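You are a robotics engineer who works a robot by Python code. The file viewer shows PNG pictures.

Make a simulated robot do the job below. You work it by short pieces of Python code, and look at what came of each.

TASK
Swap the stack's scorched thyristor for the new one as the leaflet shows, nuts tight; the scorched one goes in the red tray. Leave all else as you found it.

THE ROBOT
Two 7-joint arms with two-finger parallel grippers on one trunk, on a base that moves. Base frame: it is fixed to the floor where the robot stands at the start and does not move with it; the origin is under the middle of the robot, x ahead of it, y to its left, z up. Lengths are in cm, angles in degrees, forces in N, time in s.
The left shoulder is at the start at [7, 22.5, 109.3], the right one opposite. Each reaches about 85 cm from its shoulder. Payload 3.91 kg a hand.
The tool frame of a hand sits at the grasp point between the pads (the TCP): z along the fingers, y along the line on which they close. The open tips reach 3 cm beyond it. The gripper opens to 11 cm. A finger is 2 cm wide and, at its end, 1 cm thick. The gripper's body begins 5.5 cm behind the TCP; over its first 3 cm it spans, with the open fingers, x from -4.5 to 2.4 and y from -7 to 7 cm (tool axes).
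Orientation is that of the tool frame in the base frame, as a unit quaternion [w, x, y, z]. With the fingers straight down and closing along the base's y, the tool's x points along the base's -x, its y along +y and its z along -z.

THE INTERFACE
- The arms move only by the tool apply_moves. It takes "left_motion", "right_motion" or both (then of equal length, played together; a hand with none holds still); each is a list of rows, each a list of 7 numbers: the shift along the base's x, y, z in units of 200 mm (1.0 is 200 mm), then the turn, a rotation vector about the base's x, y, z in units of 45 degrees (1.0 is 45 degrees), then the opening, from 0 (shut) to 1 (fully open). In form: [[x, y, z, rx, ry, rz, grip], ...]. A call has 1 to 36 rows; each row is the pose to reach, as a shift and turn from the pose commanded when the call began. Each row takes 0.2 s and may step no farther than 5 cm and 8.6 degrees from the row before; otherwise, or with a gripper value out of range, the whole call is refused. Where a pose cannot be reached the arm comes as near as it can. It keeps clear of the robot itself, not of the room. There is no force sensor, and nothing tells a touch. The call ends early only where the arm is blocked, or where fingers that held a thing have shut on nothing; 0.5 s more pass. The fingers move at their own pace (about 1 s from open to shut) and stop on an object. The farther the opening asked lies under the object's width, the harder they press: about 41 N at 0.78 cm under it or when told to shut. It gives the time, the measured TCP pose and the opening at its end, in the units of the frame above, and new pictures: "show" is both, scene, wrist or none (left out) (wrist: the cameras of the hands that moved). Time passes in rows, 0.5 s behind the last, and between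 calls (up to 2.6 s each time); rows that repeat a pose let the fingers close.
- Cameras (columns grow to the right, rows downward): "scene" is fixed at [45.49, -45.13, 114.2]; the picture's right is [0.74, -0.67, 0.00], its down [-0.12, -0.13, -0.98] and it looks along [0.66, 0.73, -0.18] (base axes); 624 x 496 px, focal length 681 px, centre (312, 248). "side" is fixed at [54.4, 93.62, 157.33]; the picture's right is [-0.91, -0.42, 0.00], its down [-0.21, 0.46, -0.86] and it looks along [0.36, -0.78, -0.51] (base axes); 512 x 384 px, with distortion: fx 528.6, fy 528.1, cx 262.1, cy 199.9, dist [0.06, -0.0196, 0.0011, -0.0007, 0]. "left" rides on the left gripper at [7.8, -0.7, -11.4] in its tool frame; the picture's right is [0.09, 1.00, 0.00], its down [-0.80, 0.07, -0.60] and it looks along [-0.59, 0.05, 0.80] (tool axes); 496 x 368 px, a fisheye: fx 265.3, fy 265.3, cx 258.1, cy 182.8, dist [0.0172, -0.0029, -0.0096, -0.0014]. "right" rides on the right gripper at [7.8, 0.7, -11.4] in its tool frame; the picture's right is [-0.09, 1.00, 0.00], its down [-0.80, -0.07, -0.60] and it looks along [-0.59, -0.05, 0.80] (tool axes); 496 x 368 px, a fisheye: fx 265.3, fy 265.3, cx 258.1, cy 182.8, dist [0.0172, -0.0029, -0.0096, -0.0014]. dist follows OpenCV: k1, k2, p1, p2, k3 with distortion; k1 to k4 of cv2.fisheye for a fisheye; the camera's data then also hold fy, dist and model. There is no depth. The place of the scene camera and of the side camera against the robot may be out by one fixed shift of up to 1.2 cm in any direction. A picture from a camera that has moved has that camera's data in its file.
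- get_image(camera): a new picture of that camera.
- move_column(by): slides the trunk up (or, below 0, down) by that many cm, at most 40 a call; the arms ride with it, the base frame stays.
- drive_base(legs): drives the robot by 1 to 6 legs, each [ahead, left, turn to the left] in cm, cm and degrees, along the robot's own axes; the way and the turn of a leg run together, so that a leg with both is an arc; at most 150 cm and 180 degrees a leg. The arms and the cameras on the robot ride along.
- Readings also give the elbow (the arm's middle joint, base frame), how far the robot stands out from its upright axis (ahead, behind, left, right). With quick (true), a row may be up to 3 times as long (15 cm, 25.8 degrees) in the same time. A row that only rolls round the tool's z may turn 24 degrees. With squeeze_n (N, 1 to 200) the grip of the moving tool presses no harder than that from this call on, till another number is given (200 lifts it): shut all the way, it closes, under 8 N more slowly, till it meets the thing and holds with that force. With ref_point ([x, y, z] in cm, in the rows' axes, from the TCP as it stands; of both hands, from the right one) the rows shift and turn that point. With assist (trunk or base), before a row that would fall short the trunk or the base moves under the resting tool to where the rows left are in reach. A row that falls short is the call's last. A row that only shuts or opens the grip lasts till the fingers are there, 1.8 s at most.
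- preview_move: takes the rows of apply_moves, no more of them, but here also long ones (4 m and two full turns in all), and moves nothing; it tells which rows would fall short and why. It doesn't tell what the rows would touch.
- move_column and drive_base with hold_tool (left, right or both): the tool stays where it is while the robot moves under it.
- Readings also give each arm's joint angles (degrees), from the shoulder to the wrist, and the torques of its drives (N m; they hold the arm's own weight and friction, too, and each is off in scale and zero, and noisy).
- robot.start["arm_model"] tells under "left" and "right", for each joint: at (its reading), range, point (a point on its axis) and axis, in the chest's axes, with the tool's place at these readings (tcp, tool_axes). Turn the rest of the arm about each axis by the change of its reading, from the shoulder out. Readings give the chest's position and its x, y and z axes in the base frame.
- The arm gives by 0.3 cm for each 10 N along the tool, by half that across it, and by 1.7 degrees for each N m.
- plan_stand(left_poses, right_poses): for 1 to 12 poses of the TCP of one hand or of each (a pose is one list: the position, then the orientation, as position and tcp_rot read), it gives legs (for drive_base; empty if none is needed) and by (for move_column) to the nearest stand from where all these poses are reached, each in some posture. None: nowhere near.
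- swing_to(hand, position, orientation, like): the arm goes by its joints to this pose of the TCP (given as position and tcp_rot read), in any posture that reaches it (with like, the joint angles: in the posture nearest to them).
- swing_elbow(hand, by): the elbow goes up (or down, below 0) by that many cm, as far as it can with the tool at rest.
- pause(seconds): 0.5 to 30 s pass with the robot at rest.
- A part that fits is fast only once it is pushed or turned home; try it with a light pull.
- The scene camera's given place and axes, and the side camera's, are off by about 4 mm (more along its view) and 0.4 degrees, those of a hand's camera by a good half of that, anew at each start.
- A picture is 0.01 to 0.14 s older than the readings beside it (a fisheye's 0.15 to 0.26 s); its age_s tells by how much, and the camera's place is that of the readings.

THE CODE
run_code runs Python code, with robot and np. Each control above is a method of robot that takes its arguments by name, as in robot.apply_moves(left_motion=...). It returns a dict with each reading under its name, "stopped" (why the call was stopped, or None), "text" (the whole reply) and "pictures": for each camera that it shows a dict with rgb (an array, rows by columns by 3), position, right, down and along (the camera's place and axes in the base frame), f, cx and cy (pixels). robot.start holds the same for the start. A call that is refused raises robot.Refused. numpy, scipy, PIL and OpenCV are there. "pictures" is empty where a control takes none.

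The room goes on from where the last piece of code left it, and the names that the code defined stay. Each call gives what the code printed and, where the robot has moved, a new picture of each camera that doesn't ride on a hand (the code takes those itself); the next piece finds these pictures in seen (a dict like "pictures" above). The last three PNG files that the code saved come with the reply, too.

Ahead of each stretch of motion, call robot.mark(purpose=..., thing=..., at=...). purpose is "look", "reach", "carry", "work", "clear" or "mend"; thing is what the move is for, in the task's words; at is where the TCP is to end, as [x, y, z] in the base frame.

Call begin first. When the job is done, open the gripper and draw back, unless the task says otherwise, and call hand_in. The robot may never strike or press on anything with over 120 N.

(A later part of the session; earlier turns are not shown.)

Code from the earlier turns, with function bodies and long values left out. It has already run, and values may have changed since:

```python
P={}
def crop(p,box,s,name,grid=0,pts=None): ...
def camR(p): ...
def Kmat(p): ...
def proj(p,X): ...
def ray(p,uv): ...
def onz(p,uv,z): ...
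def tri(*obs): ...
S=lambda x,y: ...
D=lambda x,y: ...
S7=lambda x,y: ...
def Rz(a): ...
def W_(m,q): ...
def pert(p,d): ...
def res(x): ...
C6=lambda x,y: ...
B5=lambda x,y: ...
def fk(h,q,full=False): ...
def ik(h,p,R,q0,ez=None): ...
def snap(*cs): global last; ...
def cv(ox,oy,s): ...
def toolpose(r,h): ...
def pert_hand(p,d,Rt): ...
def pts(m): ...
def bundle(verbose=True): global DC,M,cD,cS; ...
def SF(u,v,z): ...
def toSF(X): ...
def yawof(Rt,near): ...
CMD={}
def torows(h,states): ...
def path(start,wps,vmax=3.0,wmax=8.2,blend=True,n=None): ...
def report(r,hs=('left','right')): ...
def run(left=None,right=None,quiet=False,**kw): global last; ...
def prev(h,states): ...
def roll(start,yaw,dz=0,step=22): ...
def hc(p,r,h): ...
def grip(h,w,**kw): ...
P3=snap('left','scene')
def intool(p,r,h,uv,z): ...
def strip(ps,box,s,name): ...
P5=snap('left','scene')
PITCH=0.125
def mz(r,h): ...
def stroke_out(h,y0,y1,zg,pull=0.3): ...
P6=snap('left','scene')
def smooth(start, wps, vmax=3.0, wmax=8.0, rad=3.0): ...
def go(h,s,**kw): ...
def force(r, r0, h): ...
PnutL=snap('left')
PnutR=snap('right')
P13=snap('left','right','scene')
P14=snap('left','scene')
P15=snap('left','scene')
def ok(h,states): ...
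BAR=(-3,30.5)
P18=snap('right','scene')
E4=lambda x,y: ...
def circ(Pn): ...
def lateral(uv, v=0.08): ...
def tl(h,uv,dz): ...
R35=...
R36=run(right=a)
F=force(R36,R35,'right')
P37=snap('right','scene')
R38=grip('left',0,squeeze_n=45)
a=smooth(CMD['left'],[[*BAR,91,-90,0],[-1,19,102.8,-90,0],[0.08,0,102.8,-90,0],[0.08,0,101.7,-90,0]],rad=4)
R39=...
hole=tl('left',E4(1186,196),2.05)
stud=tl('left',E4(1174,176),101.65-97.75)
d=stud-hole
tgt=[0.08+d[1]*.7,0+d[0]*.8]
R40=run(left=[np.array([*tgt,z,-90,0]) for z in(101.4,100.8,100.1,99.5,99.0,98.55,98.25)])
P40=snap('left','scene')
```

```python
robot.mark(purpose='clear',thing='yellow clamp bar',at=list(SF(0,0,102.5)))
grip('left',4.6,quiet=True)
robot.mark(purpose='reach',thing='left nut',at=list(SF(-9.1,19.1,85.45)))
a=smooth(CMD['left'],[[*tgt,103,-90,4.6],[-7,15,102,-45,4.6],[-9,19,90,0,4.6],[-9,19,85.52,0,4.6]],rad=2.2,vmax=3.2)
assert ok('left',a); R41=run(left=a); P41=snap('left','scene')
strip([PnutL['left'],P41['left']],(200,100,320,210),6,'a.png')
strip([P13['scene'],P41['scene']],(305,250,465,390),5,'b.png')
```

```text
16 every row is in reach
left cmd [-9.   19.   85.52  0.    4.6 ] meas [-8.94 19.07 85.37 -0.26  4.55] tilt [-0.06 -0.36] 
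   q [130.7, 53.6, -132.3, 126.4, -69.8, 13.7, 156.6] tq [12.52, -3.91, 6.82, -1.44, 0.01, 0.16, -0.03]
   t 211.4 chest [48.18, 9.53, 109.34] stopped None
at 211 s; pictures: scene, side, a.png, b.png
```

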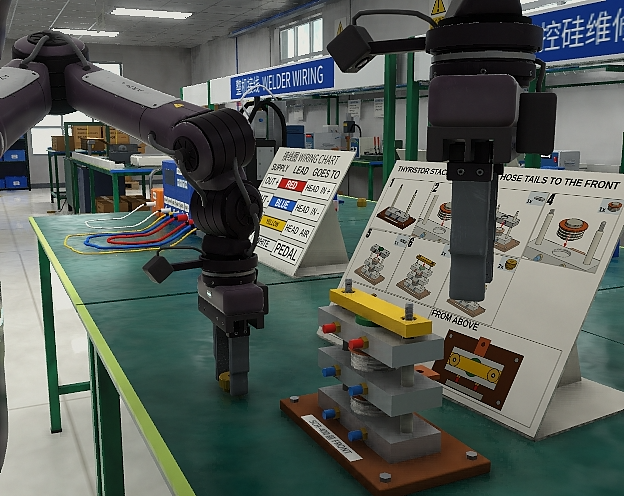

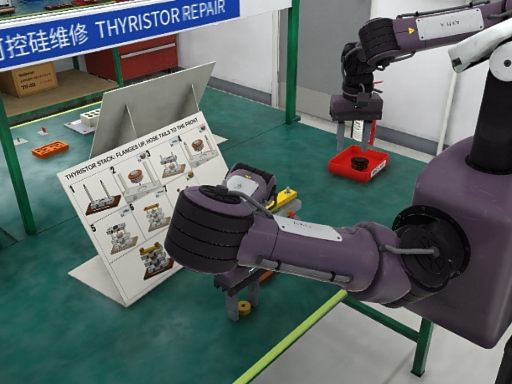

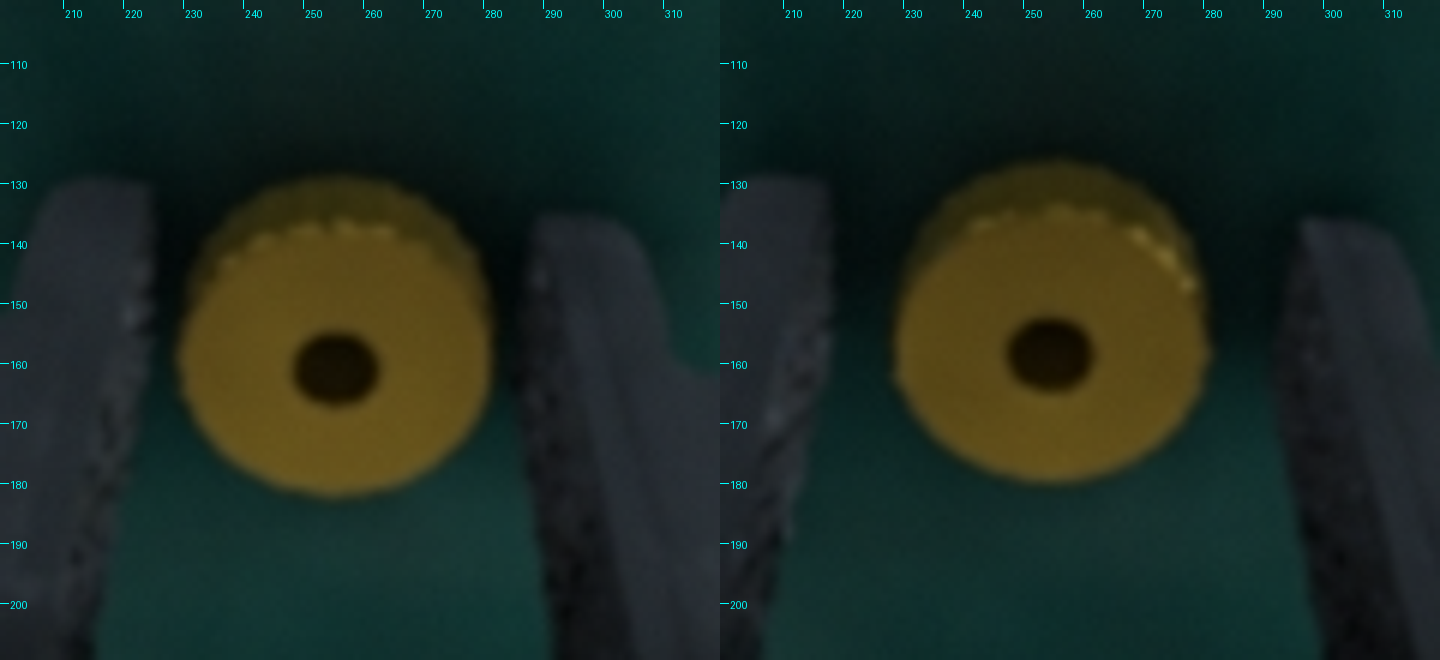

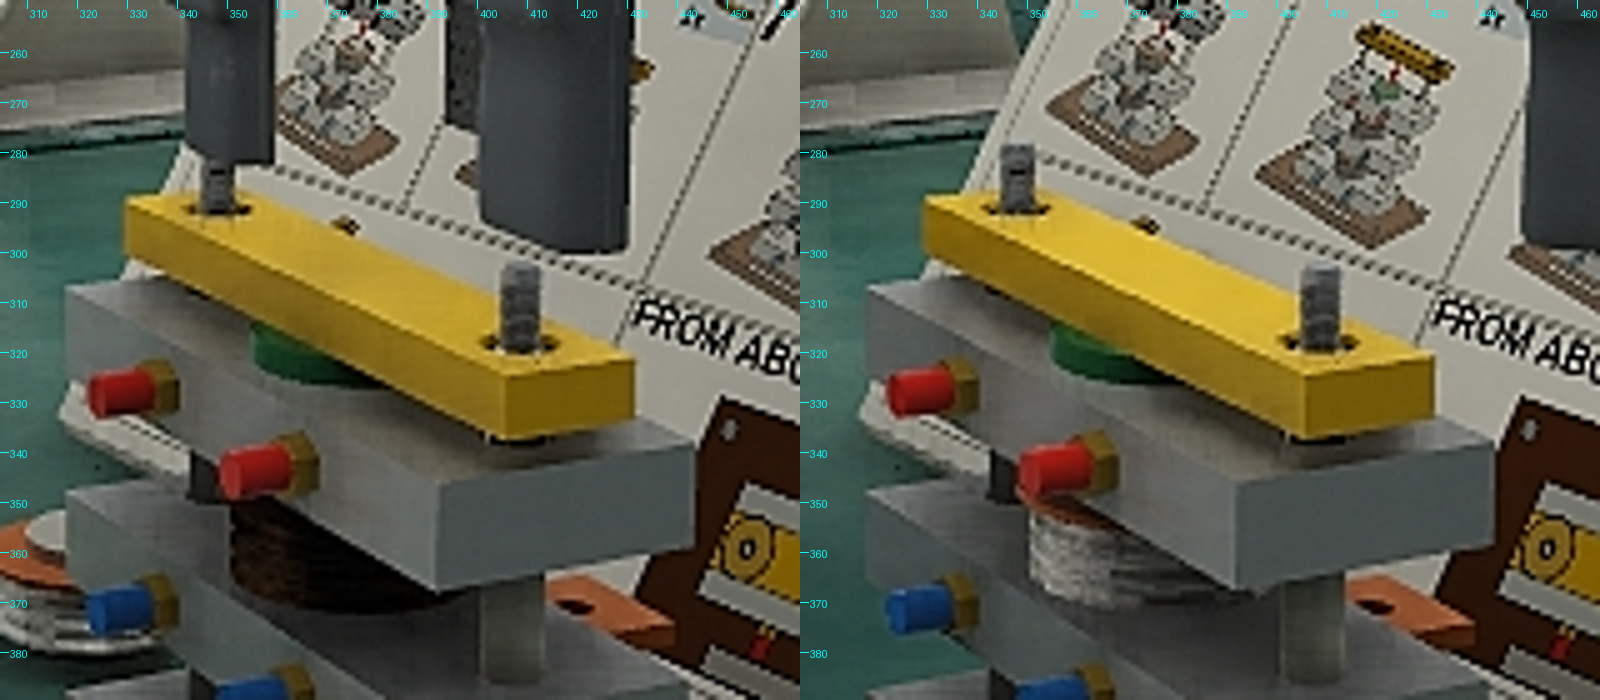

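```python
R42=grip('left',0,squeeze_n=45)
robot.mark(purpose='carry',thing='left nut',at=list(SF(0,5.88,100.2)))
a=smooth(CMD['left'],[[-9,19,96,0,0],[-5,13,103.5,3,0],[0,5.82,103.5,5,0],[0,5.82,101.8,5,0]],rad=2.5)
assert ok('left',a); R43=run(left=a); P43=snap('left','scene')
strip([P6['left'],P43['left']],(190,80,320,210),6,'a.png')
strip([P6['scene'],P43['scene']],(315,240,385,310),10,'b.png')
```

```text
left cmd [-9.   19.   85.52  0.    0.  ] meas [-9.   19.06 85.46 -0.04  2.73] tilt [ 0.02 -0.11] 
   q [130.7, 53.4, -132.2, 126.4, -70.0, 13.9, 156.8] tq [11.63, -3.91, 6.0, -1.93, -0.02, -0.09, -0.12]
   t 212.6 chest [48.14, 9.52, 109.34] stopped None
13 every row is in reach
left cmd [  0.     5.82 101.8    5.     0.  ] meas [ -0.14   5.81 101.66   4.83   2.73] tilt [ 0.13 -0.09] 
   q [140.3, 20.5, -122.5, 97.0, -73.3, 44.3, 164.3] tq [15.61, 1.04, 6.08, -4.99, 0.11, 0.14, -0.14]
   t 215.7 chest [48.24, 9.56, 109.24] stopped None
at 216 s; pictures: scene, side, a.png, b.png
```

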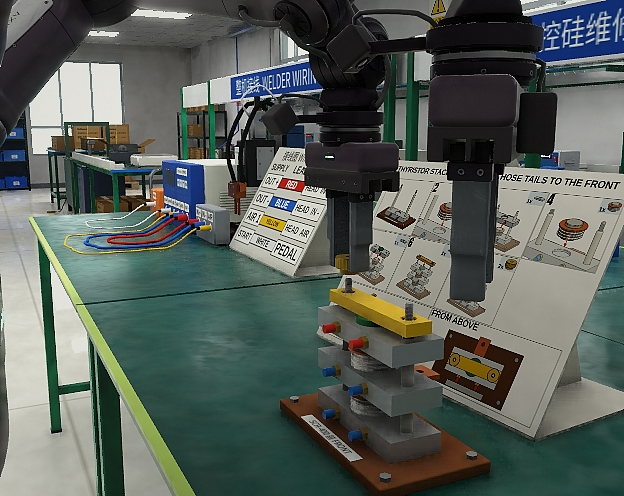

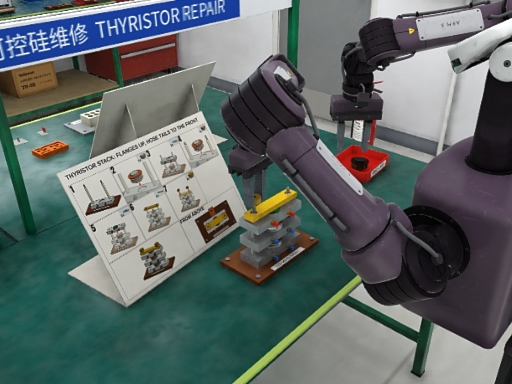

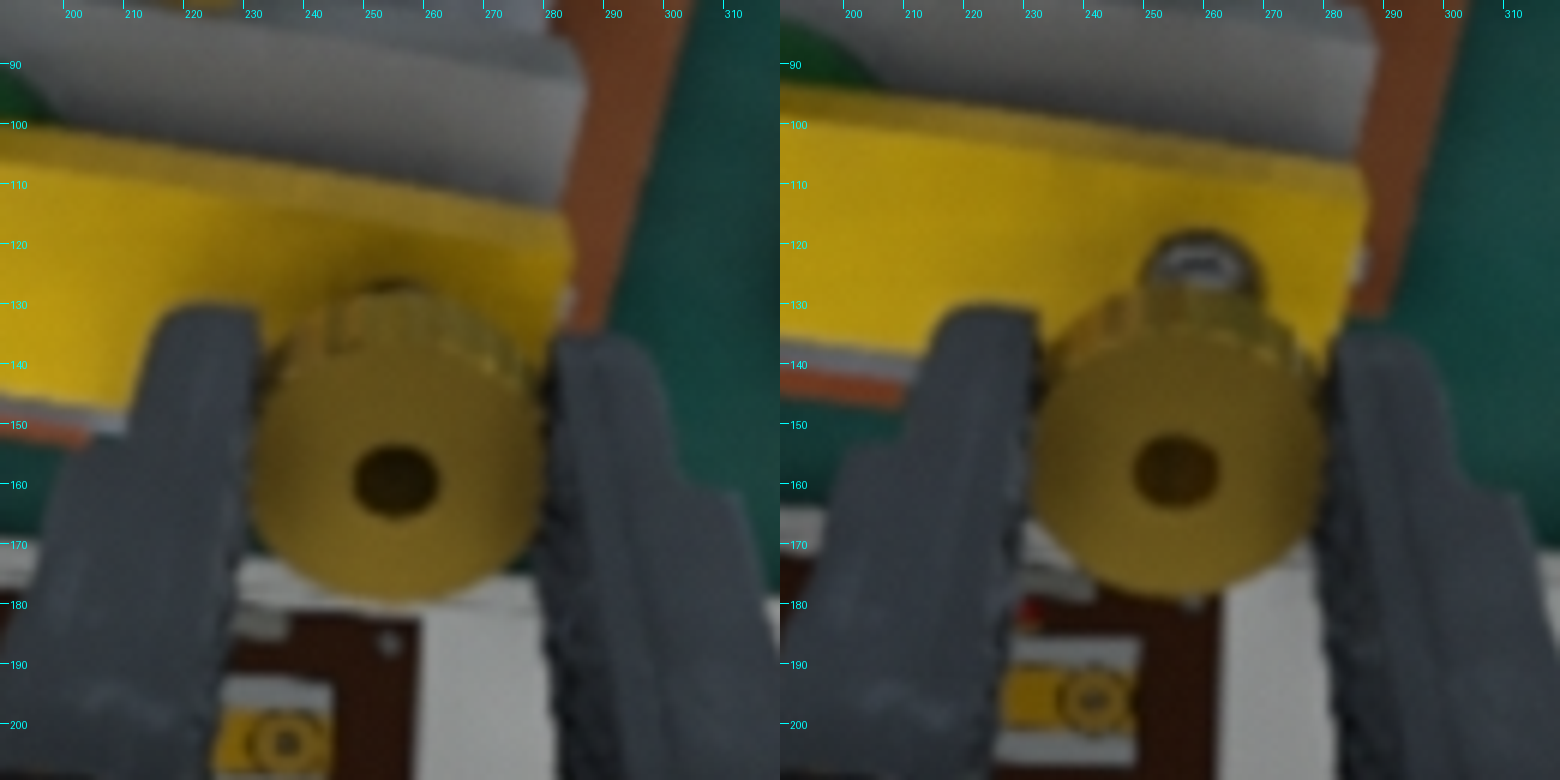

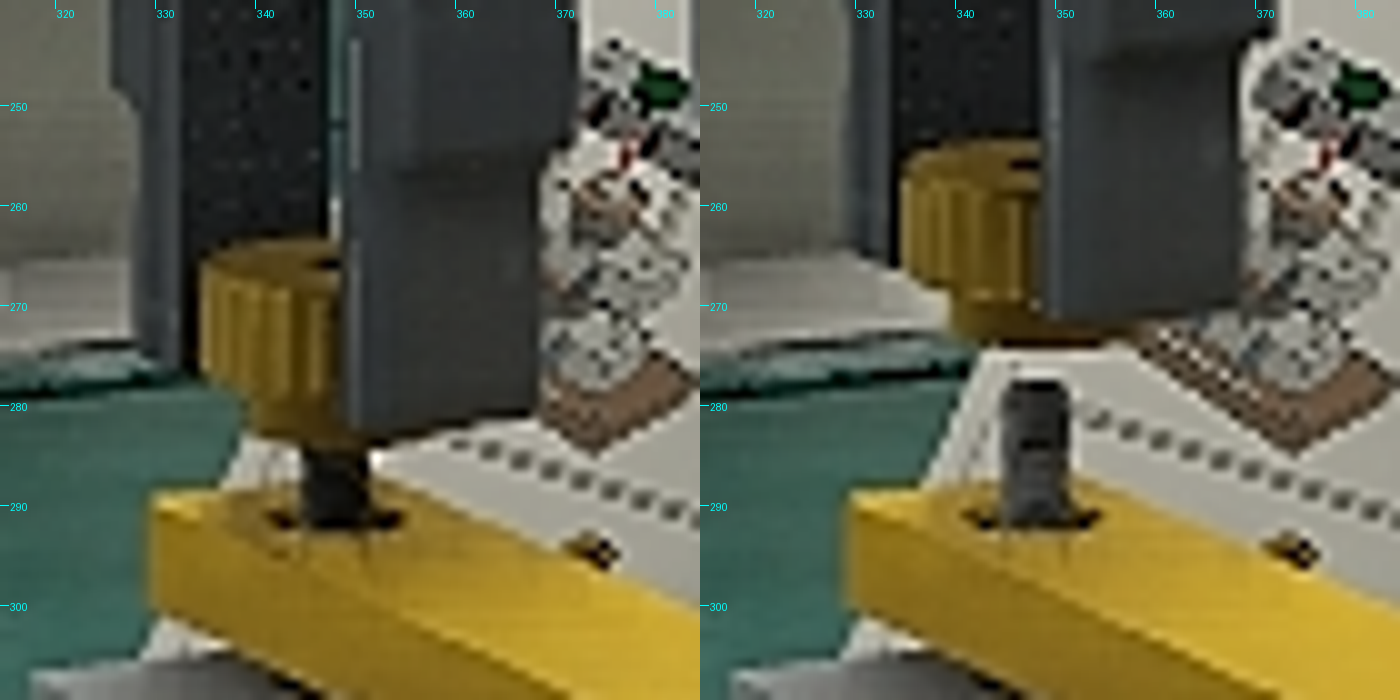

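```python
H6=lambda x,y:cv(190,80,6)(x-780,y)
z=101.7
print('nut',tl('left',H6(1176,472),1.65))
print('bar hole',[tl('left',H6(*uv),z-96.26) for uv in[(1138,290),(1266,290),(1201,229)]])
print('stud base',tl('left',H6(1197,262),z-96.05),'sleeve',tl('left',H6(1198,243),z-95.85))
print('blk corner',tl('left',H6(1380,46),z-94.44),' before',tl('left',cv(190,80,6)(588,88),100.62-94.44))
```

```text
nut [-0.11 -0.09  1.65]
bar hole [array([ 0.01, -0.57,  5.44]), array([0.14, 0.9 , 5.44]), array([0.84, 0.09, 5.44])]
stud base [0.33 0.09 5.65] sleeve [0.49 0.09 5.85]
blk corner [2.68 2.07 7.26]  before [2.47 1.85 6.18]
at 216 s; pictures: none, as the robot has not moved
```

```python
R44=run(left=[np.array([-0.02,5.97,z,5,0]) for z in(101.7,101.45,101.2,100.95)]); F=force(R44,R43,'left'); print(F)
if F[2]<6:
    R45=run(left=[np.array([-0.02,5.92,z,5,0]) for z in(100.65,100.4,100.15)]); print(force(R45,R43,'left'))
P45=snap('left','scene')
strip([P43['left'],P45['left']],(190,80,320,210),6,'a.png')
strip([P5['scene'],P45['scene']],(315,240,385,310),10,'b.png')
```

```text
left cmd [ -0.02   5.97 100.95   5.     0.  ] meas [ -0.01   5.93 100.83   4.83   2.73] tilt [ 0.16 -0.2 ] 
   q [139.4, 21.4, -122.4, 98.0, -72.6, 42.9, 165.0] tq [14.67, 0.76, 5.81, -4.49, -0.22, -0.04, -0.03]
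   t 217.4 chest [48.22, 9.51, 109.24] stopped None
[ 0.06 -1.11  1.52]
left cmd [ -0.02   5.92 100.15   5.     0.  ] meas [ -0.03   5.9  100.13   4.83   2.73] tilt [ 0.16 -0.2 ] 
   q [138.6, 21.6, -122.3, 98.5, -72.2, 42.0, 165.5] tq [13.09, 1.27, 4.16, -3.71, -0.42, -0.1, -0.11]
   t 218.2 chest [48.25, 9.36, 109.34] stopped None
[-0.22 -2.5   5.75]
at 218 s; pictures: scene, side, a.png, b.png
```

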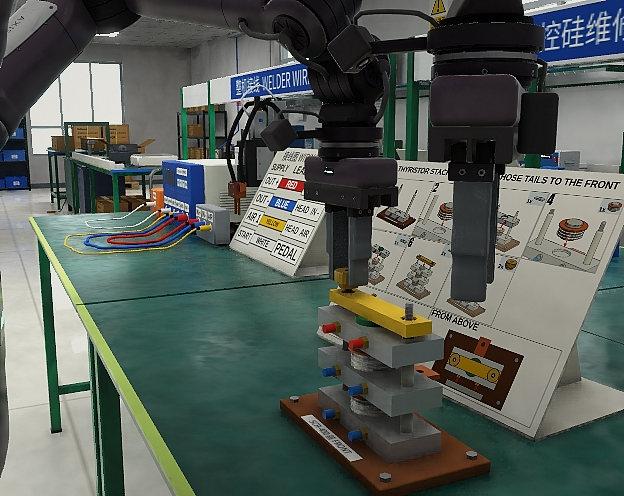

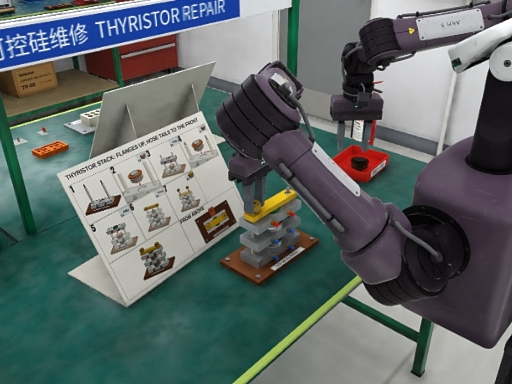

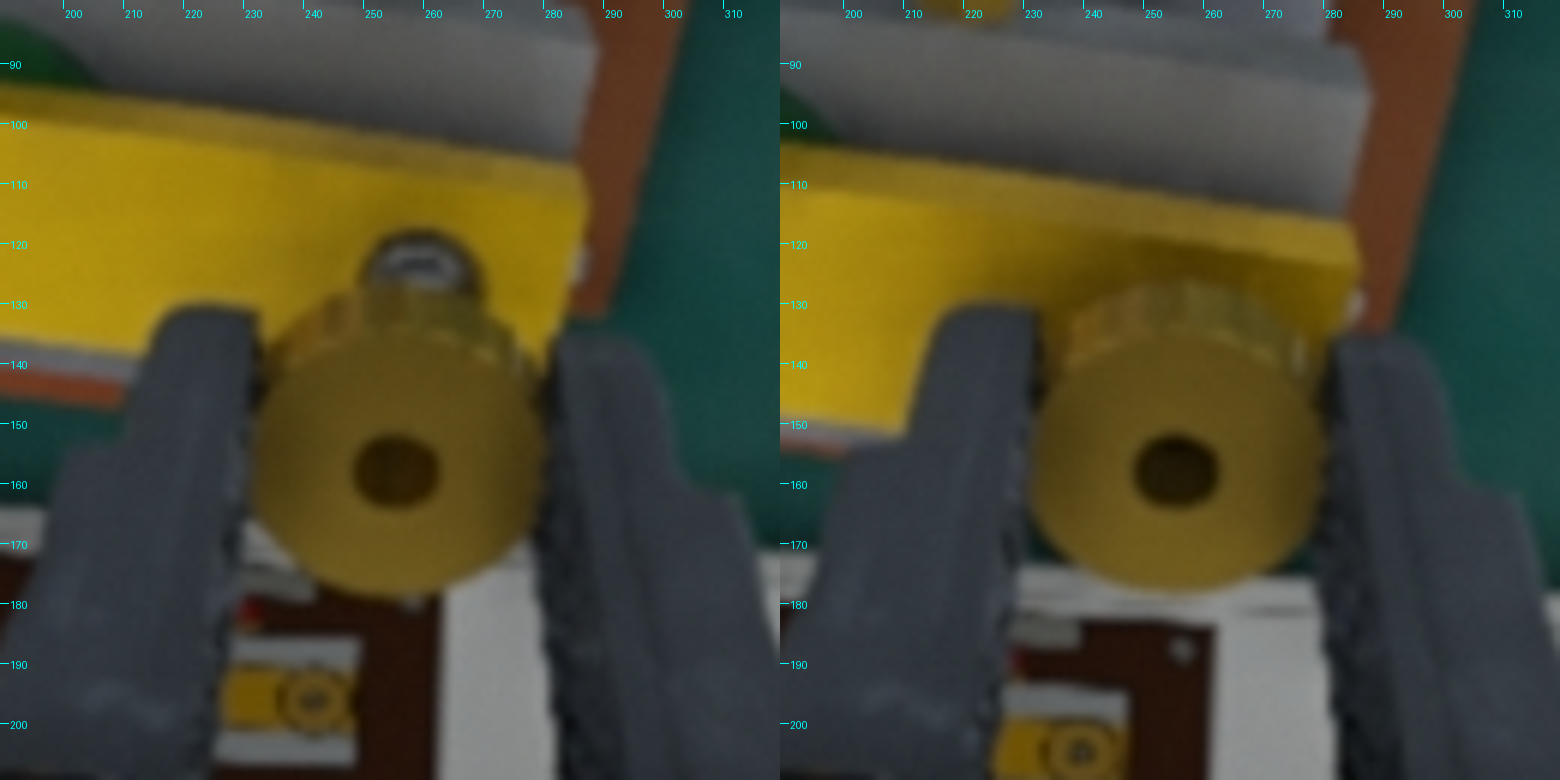

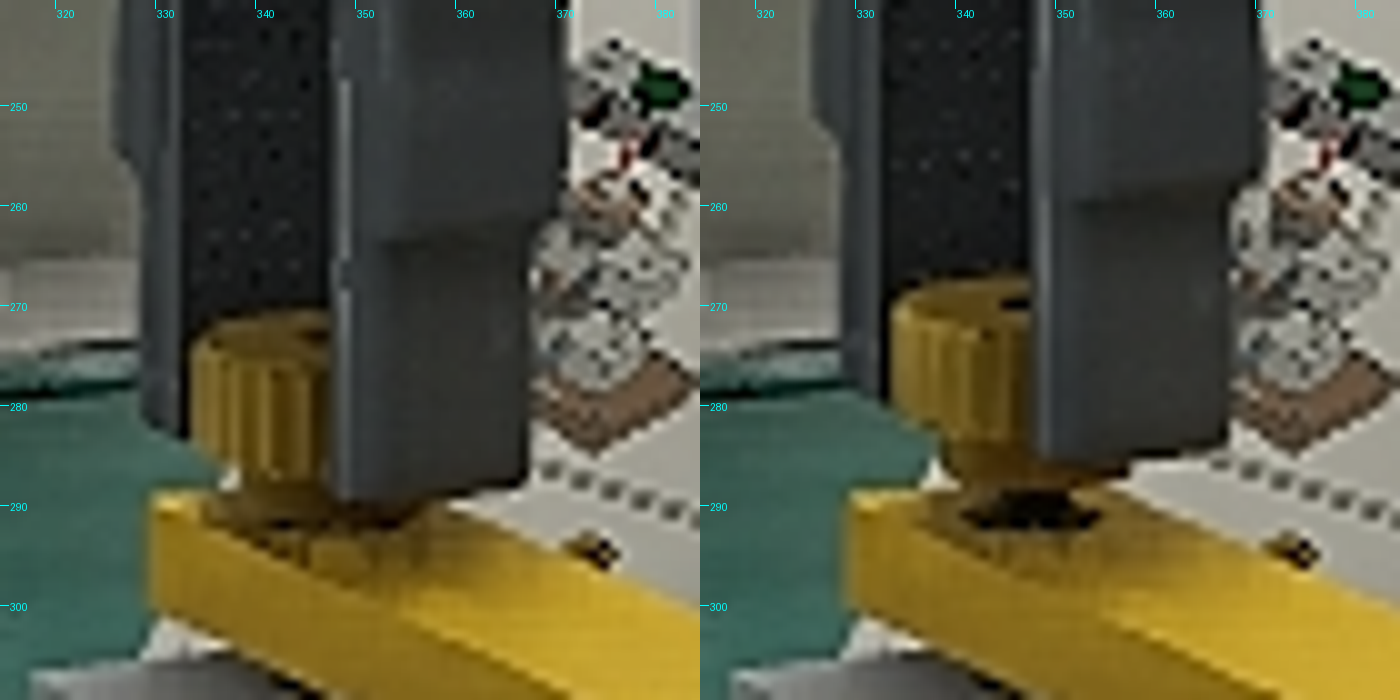

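```python
robot.mark(purpose='work',thing='left nut',at=list(SF(0,5.88,99.75)))
R46=run(left=path(CMD['left'],[[-0.02,5.88,100.03,-325,0]],wmax=20))
Pq=snap('scene')
s=CMD['left'].copy(); s[2]+=0.45
R47=run(left=[s]); print(force(R47,R46,'left'))
P47=snap('left','scene')
strip([P3['left'],P47['left']],(200,100,320,210),6,'a.png')
strip([P3['scene'],Pq['scene'],P47['scene']],(320,250,380,310),9,'b.png')
```

```text
left cmd [  -0.02    5.88  100.03 -325.      0.  ] meas [   0.03    5.84  100.17 -324.71    2.73] tilt [-0.   -0.26] 
   q [146.2, 17.2, -132.9, 100.7, -58.7, 47.9, -158.2] tq [13.28, 0.68, 3.92, -3.79, 0.04, 0.32, -0.15]
   t 222.5 chest [48.28, 9.51, 109.14] stopped None
left cmd [  -0.02    5.88  100.48 -325.      0.  ] meas [   0.03    5.84  100.17 -325.05    2.73] tilt [-0.05 -0.15] 
   q [146.4, 17.3, -132.9, 100.9, -58.7, 48.0, -158.4] tq [17.92, 2.58, 5.88, -6.47, -0.58, 0.35, -0.06]
   t 223.0 chest [48.3, 9.24, 109.22] stopped None
[  1.22  -2.48 -12.86]
at 223 s; pictures: scene, side, a.png, b.png
```

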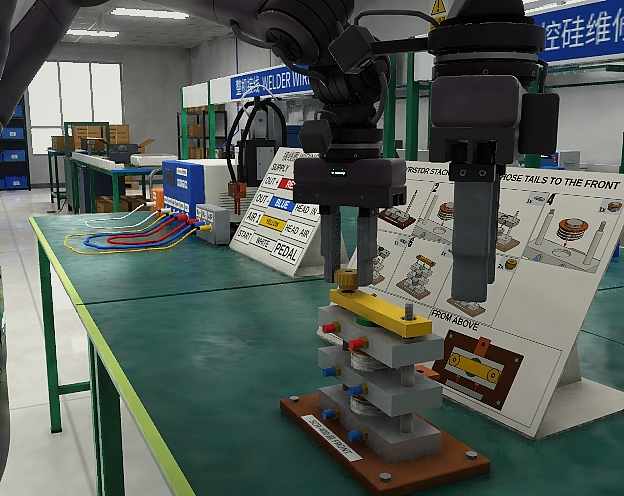

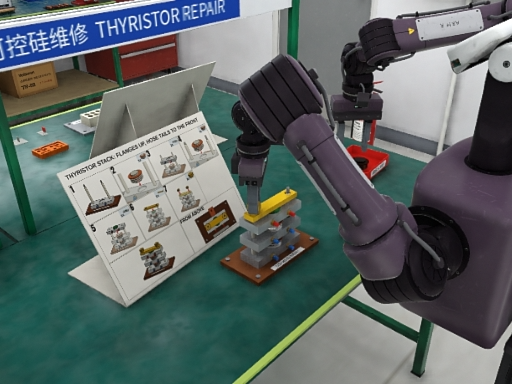

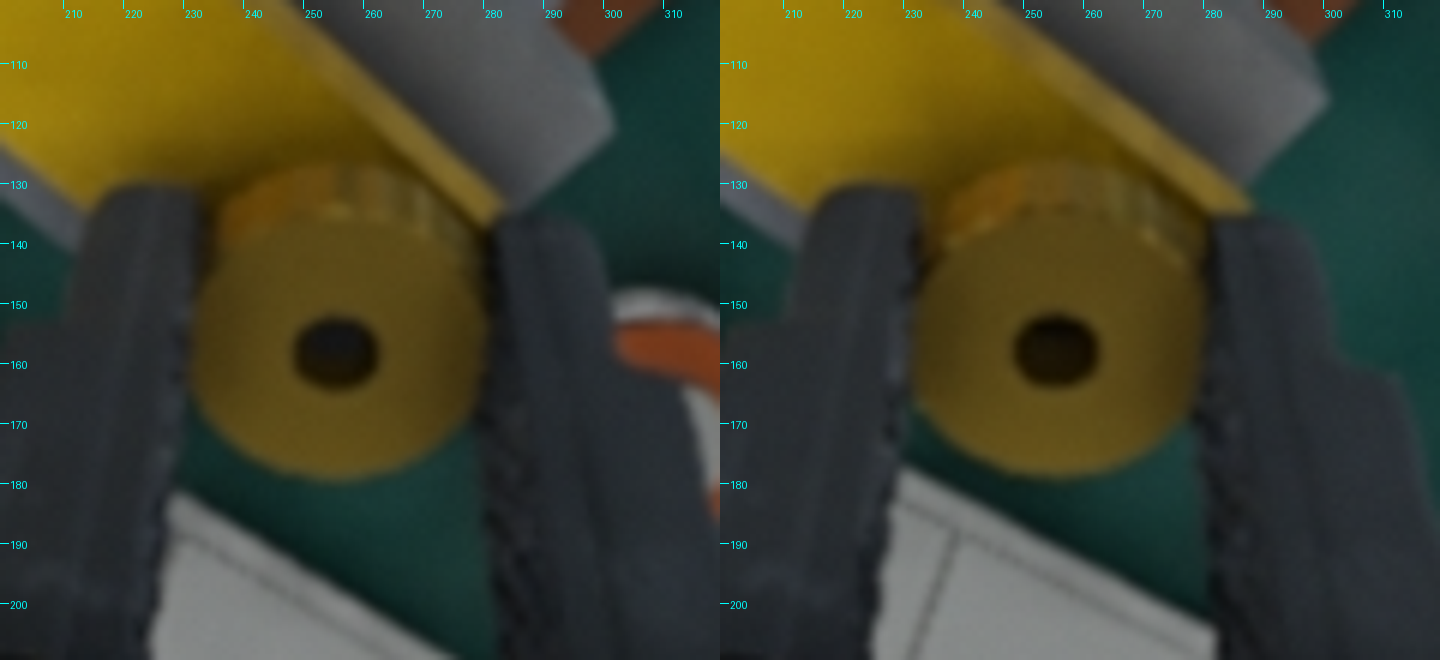

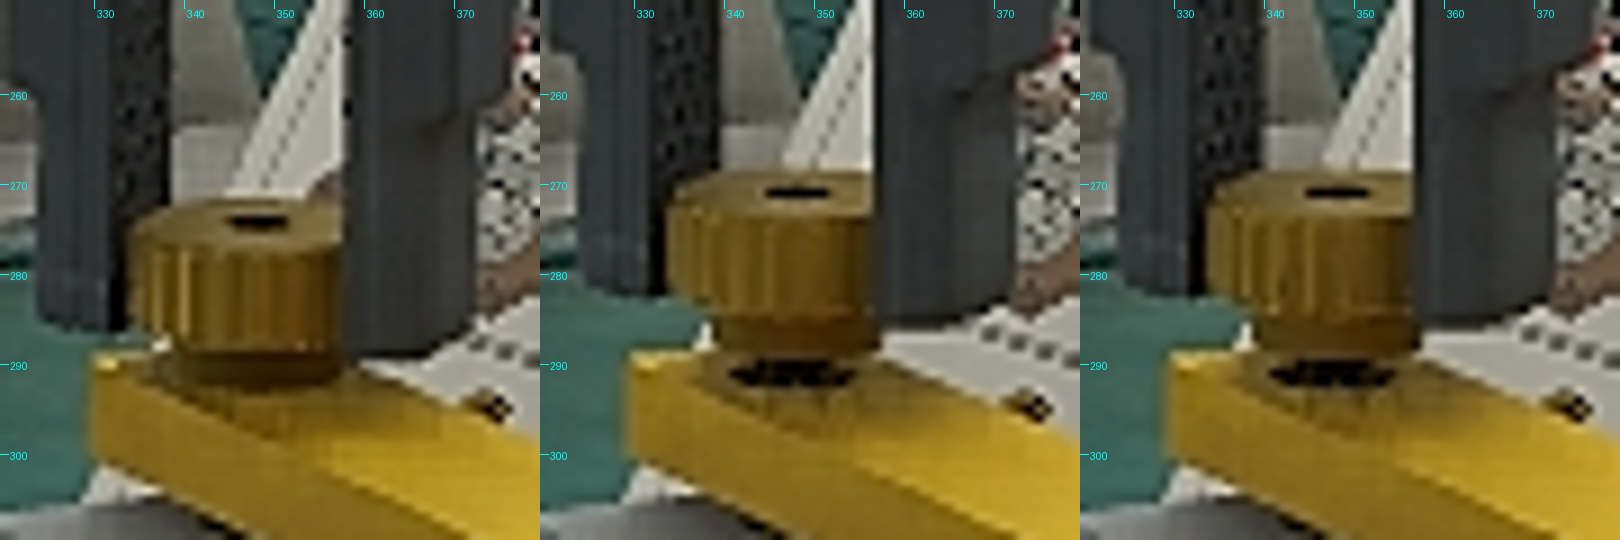

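```python
def stroke_in(h,y0,y1,zg,step=23):
    grip(h,4.2,quiet=True)
    r0=run(**{h:roll(CMD[h],y0,dz=zg-CMD[h][2],step=23)},quiet=True)
    r1=grip(h,0,quiet=True)
    r2=run(**{h:roll(CMD[h],y1,dz=PITCH*(y1-y0)/360-0.03,step=step)},quiet=True)
    print('grip',toSF(r1[h+'_position']),r1[h+'_grip_width'],'t7',r1[h+'_joint torques'][6],'F',force(r2,r0,h))
    report(r2,[h]); return r2[h+'_joint torques'][6]-r1[h+'_joint torques'][6]
ims=[P3['scene']]
for k in range(3):
    t=stroke_in('left',7,-325,100.17-0.115*k); ims.append(snap('scene')['scene'])
    if abs(t)>0.2: break
strip(ims,(325,255,375,305),8,'b.png')
```

```text
grip [ -0.09   5.8  100.22] 2.74 t7 -0.05 F [ 0.07 -3.16 -0.34]
left cmd [  -0.02    5.88  100.02 -325.      0.  ] meas [  -0.13    5.99  100.   -325.29    2.74] tilt [-0.05 -0.15] 
   q [146.8, 16.8, -133.9, 101.2, -57.2, 48.1, -157.8] tq [15.28, 1.2, 4.19, -5.23, -0.33, 0.25, -0.12]
   t 232.7 chest [48.18, 9.24, 109.29] stopped None
grip [ -0.03   5.99 100.04] 2.75 t7 -0.03 F [-2.53 -2.64  2.8 ]
left cmd [  -0.02    5.88   99.91 -325.      0.  ] meas [  -0.06    5.93   99.94 -325.29    2.75] tilt [-0.05 -0.15] 
   q [145.4, 17.6, -132.2, 100.8, -59.5, 47.1, -158.9] tq [13.45, 1.6, 3.81, -5.62, -0.15, -0.18, -0.14]
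   t 242.5 chest [48.11, 9.43, 109.23] stopped None
grip [-0.08  5.94 99.94] 2.78 t7 -0.07 F [-2.55 -2.9   2.41]
left cmd [  -0.02    5.88   99.79 -325.      0.  ] meas [  -0.07    5.93   99.86 -325.29    2.77] tilt [-0.05 -0.15] 
   q [146.4, 16.8, -134.0, 101.3, -56.9, 47.7, -157.8] tq [13.96, 0.92, 3.57, -5.59, -0.21, -0.09, -0.13]
   t 251.9 chest [48.3, 9.41, 109.39] stopped None
at 252 s; pictures: scene, side, b.png
```

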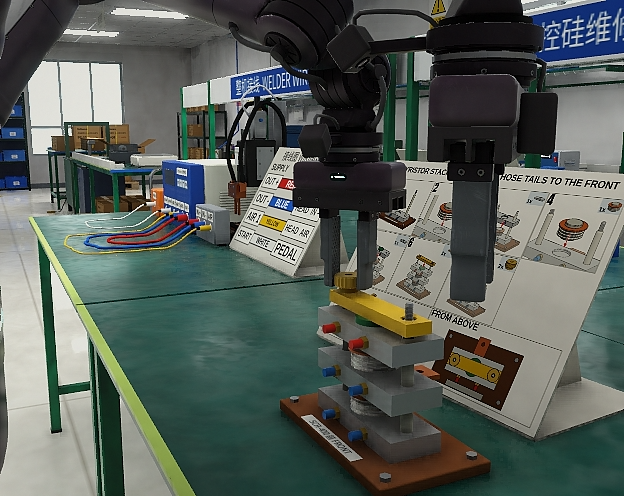

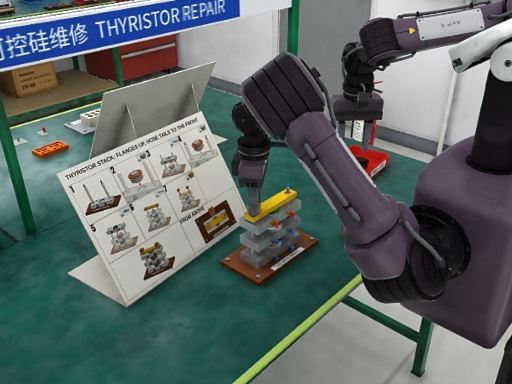

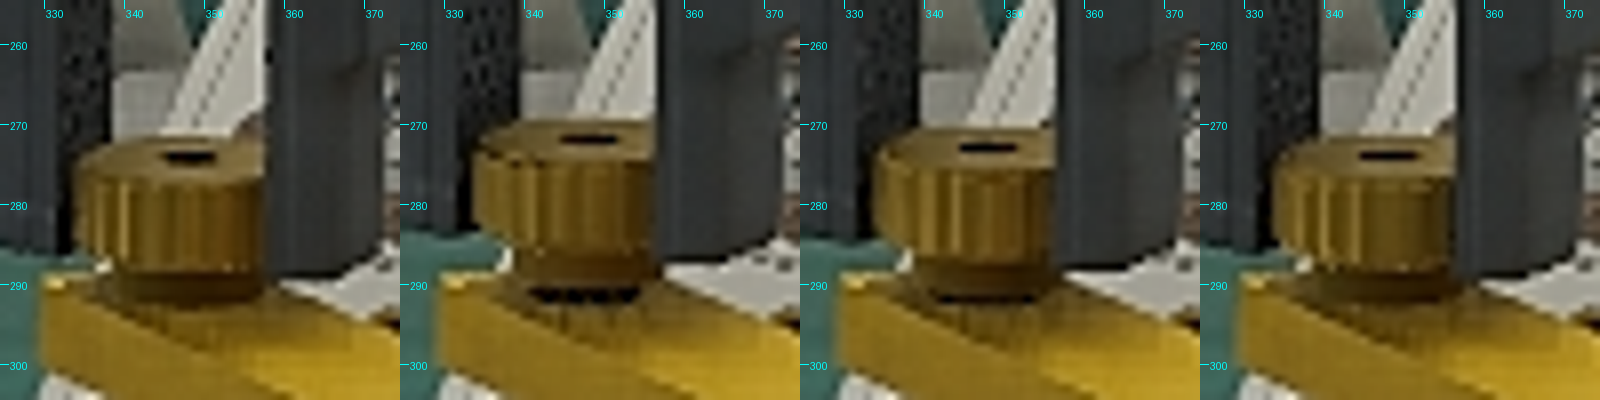

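```python
def tighten(h,ylim,t0,sgn,lim,first=45):
    step=first
    while True:
        y=CMD[h][3]-step
        if y<ylim: print('out of stroke'); return False
        r=run(**{h:roll(CMD[h],y,step=20) if step>20 else [np.r_[CMD[h][:3],y,0]]},quiet=True)
        t=sgn*(r[h+'_joint torques'][6]-t0)
        print(round(y,1),'meas',round(yawof(toolpose(r,h)[1],y),1),'torque',round(t,2),'w',r[h+'_grip_width'])
        if t>lim: return True
        step=15 if t<0.15 else (6 if t<0.45 else 3)
h='left'
grip(h,4.2,quiet=True); run(left=roll(CMD[h],-110,dz=99.8-CMD[h][2],step=23),quiet=True); r=grip(h,0,squeeze_n=60)
Pg=snap('left')
tighten('left',-325,-0.08,-1,0.4)
P48=snap('left','scene')
strip([Pg['left'],P48['left']],(200,100,320,210),6,'a.png')
strip([P41['scene'],P48['scene']],(305,250,465,390),5,'b.png')
```

```text
left cmd [  -0.02    5.88   99.8  -110.      0.  ] meas [  -0.03    5.95   99.67 -110.01    2.78] tilt [ 0.07 -0.25] 
   q [138.4, 21.5, -122.8, 98.7, -71.4, 41.7, 51.2] tq [14.26, -0.19, 5.28, -3.95, -0.33, 0.38, -0.08]
   t 256.7 chest [48.3, 9.31, 109.16] stopped None
-155.0 meas -154.9 torque 0.07 w 2.78
-170.0 meas -170.1 torque 0.04 w 2.78
-185.0 meas -185.0 torque 0.07 w 2.78
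-200.0 meas -200.1 torque 0.06 w 2.78
-215.0 meas -214.7 torque 0.22 w 2.77
-221.0 meas -220.5 torque 0.29 w 2.75
-227.0 meas -226.6 torque 0.38 w 2.75
-233.0 meas -232.6 torque 0.37 w 2.75
-239.0 meas -237.9 torque 0.62 w 2.78
at 262 s; pictures: scene, side, a.png, b.png
```

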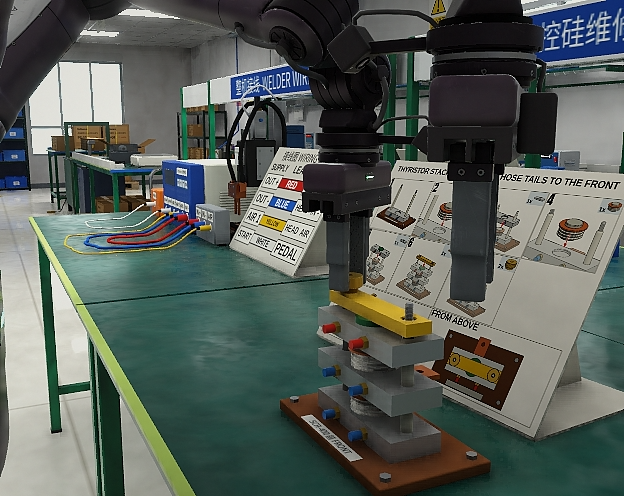

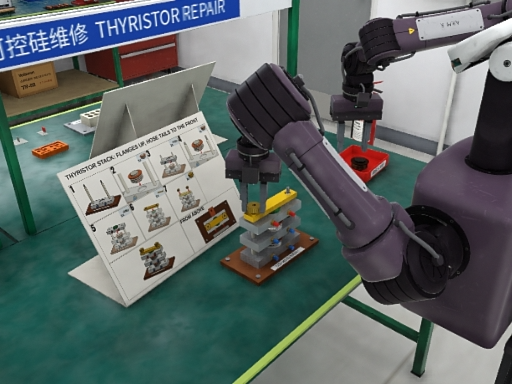

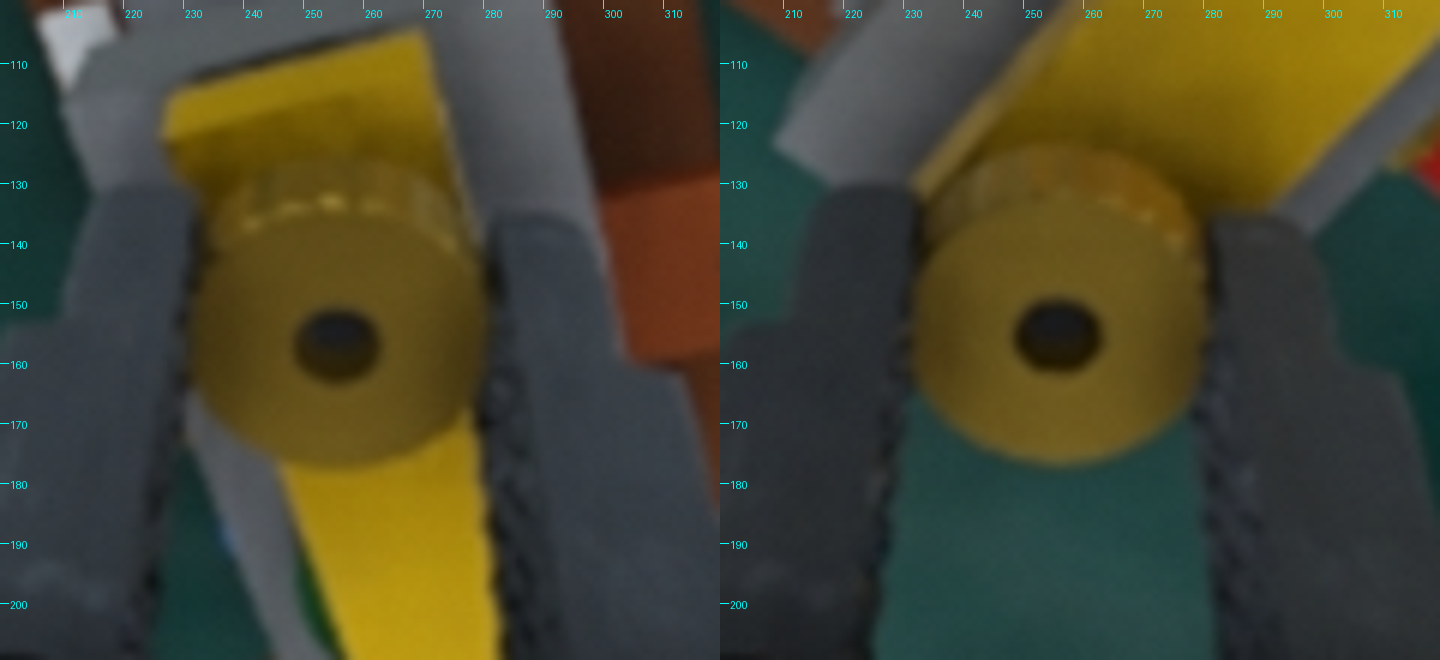

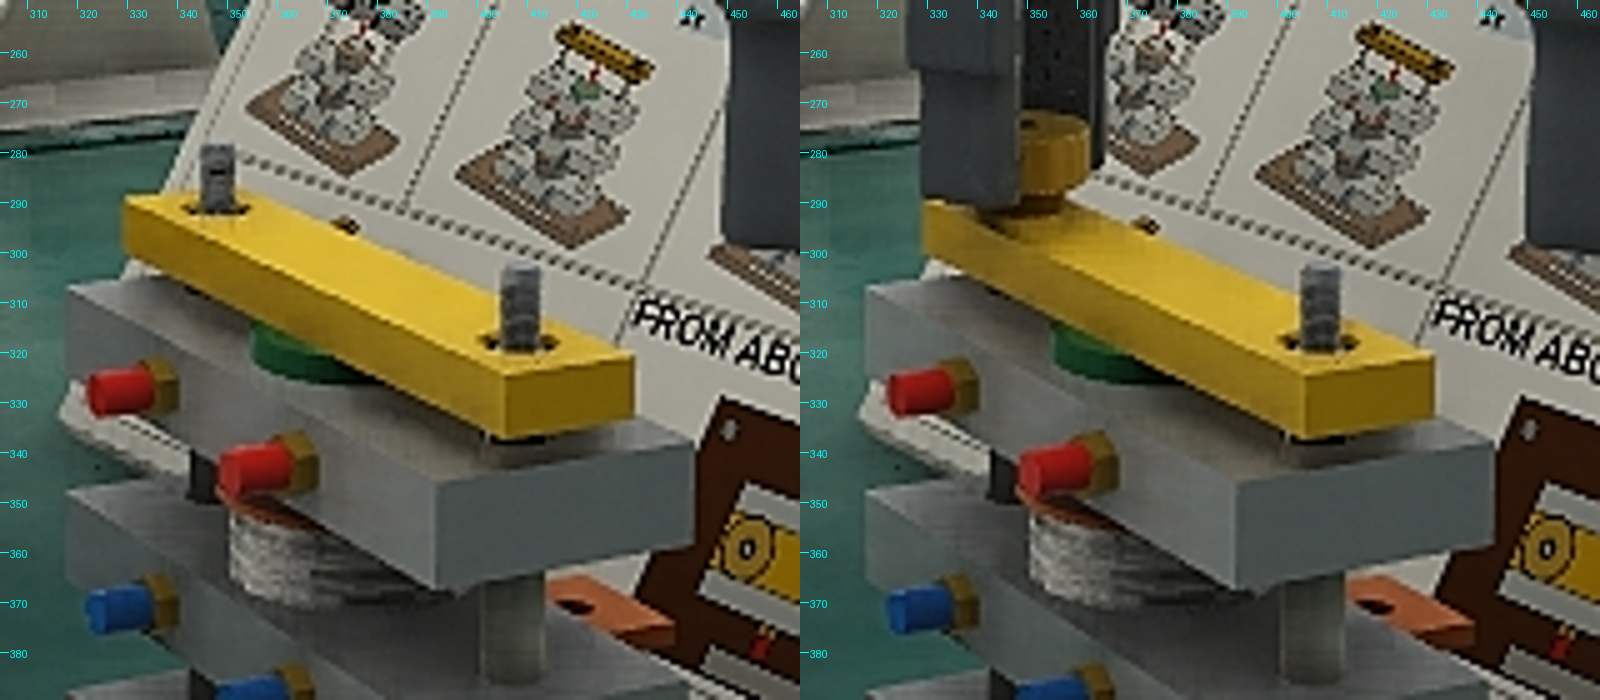

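```python
def nudge(h,d,t0,sgn):
    y=CMD[h][3]-d; r=run(**{h:[np.r_[CMD[h][:3],y,0]]},quiet=True); t=sgn*(r[h+'_joint torques'][6]-t0)
    print(round(y,1),'meas',round(yawof(toolpose(r,h)[1],y),1),'torque',round(t,2),'w',r[h+'_grip_width']); return t
ims=[P48['scene']];im2=[P48['left']]
for k in range(3):
    t=nudge('left',5,-0.08,-1); p=snap('scene','left'); ims.append(p['scene']); im2.append(p['left'])
    if t>0.9: break
strip(ims,(335,262,370,297),12,'b.png'); strip(im2,(220,110,290,185),6,'a.png')
```

```text
-244.0 meas -242.9 torque 0.58 w 2.8
-249.0 meas -248.5 torque 0.41 w 2.81
-254.0 meas -253.4 torque 0.32 w 2.81
at 264 s; pictures: scene, side, b.png, a.png
```

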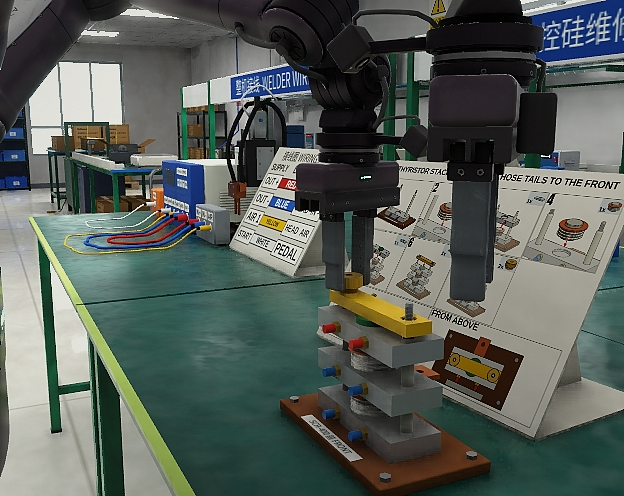

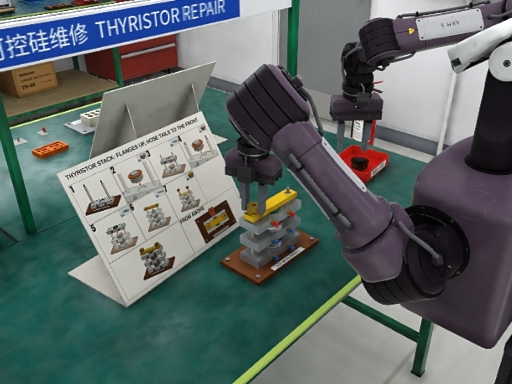

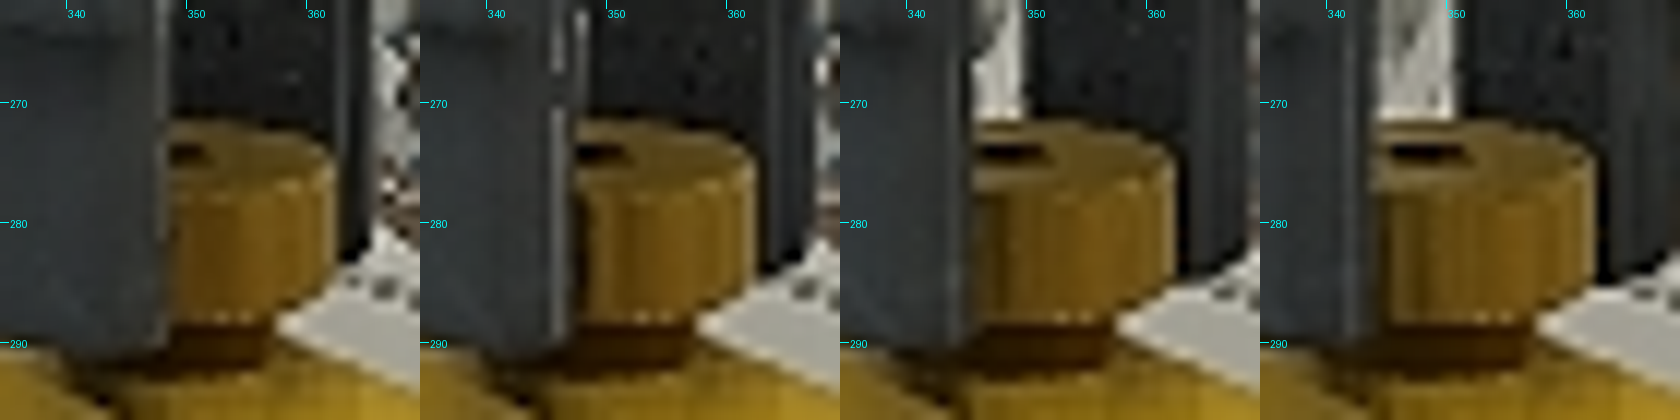

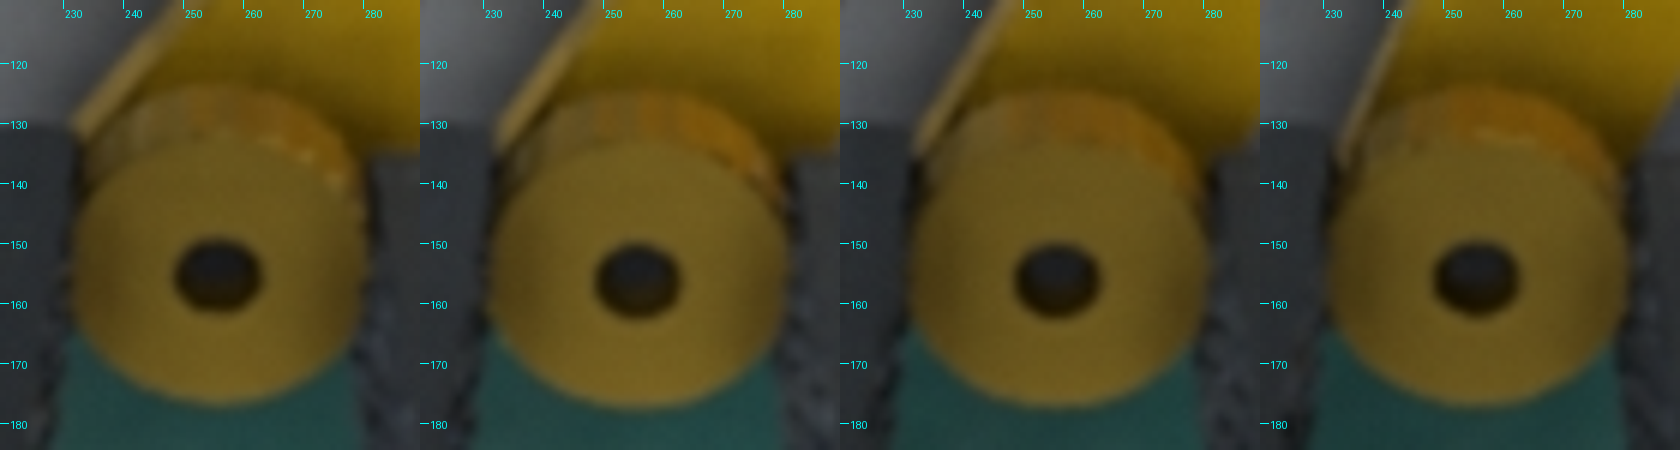

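```python
robot.mark(purpose='clear',thing='left nut',at=list(SF(-3,21,105)))
grip('left',4.6,quiet=True)
c=CMD['left']
a=smooth(c,[[c[0],c[1],103.5,c[3],4.6],[-3,21,105,-195,6]],rad=1.5)
assert ok('left',a); run(left=a)
P49=snap('scene')
robot.mark(purpose='reach',thing='right nut',at=list(SF(-9,-18,85.55)))
a=smooth(CMD['right'],[[-9,-18,91,315,4.6],[-9,-18,85.5,315,4.6]],rad=2)
assert ok('right',a); R50=run(right=a); P50=snap('right')
strip([PnutR['right'],P50['right']],(200,100,320,210),6,'a.png')
strip([P['scene'],P49['scene']],(322,262,377,302),14,'b.png')
```

```text
11 every row is in reach
left cmd [  -3.   21.  105. -195.    6.] meas [  -3.01   20.99  104.84 -195.15    6.09] tilt [-0.11 -0.23] 
   q [154.9, 38.8, -136.3, 104.1, -82.5, 44.8, -57.1] tq [12.18, -5.41, 6.02, -4.8, 0.16, 0.07, -0.09]
   t 267.9 chest [48.19, 9.46, 109.21] stopped None
10 every row is in reach
right cmd [ -9.  -18.   85.5 315.    4.6] meas [ -9.07 -17.89  85.54 315.07   4.55] tilt [-0.33  0.08] 
   q [129.7, 32.7, -129.2, 124.7, -59.1, 18.6, -139.5] tq [12.92, -2.61, 5.03, -2.71, 0.03, 0.03, -0.05]
   t 270.9 chest [48.28, 9.54, 109.38] stopped None
at 271 s; pictures: scene, side, a.png, b.png
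```

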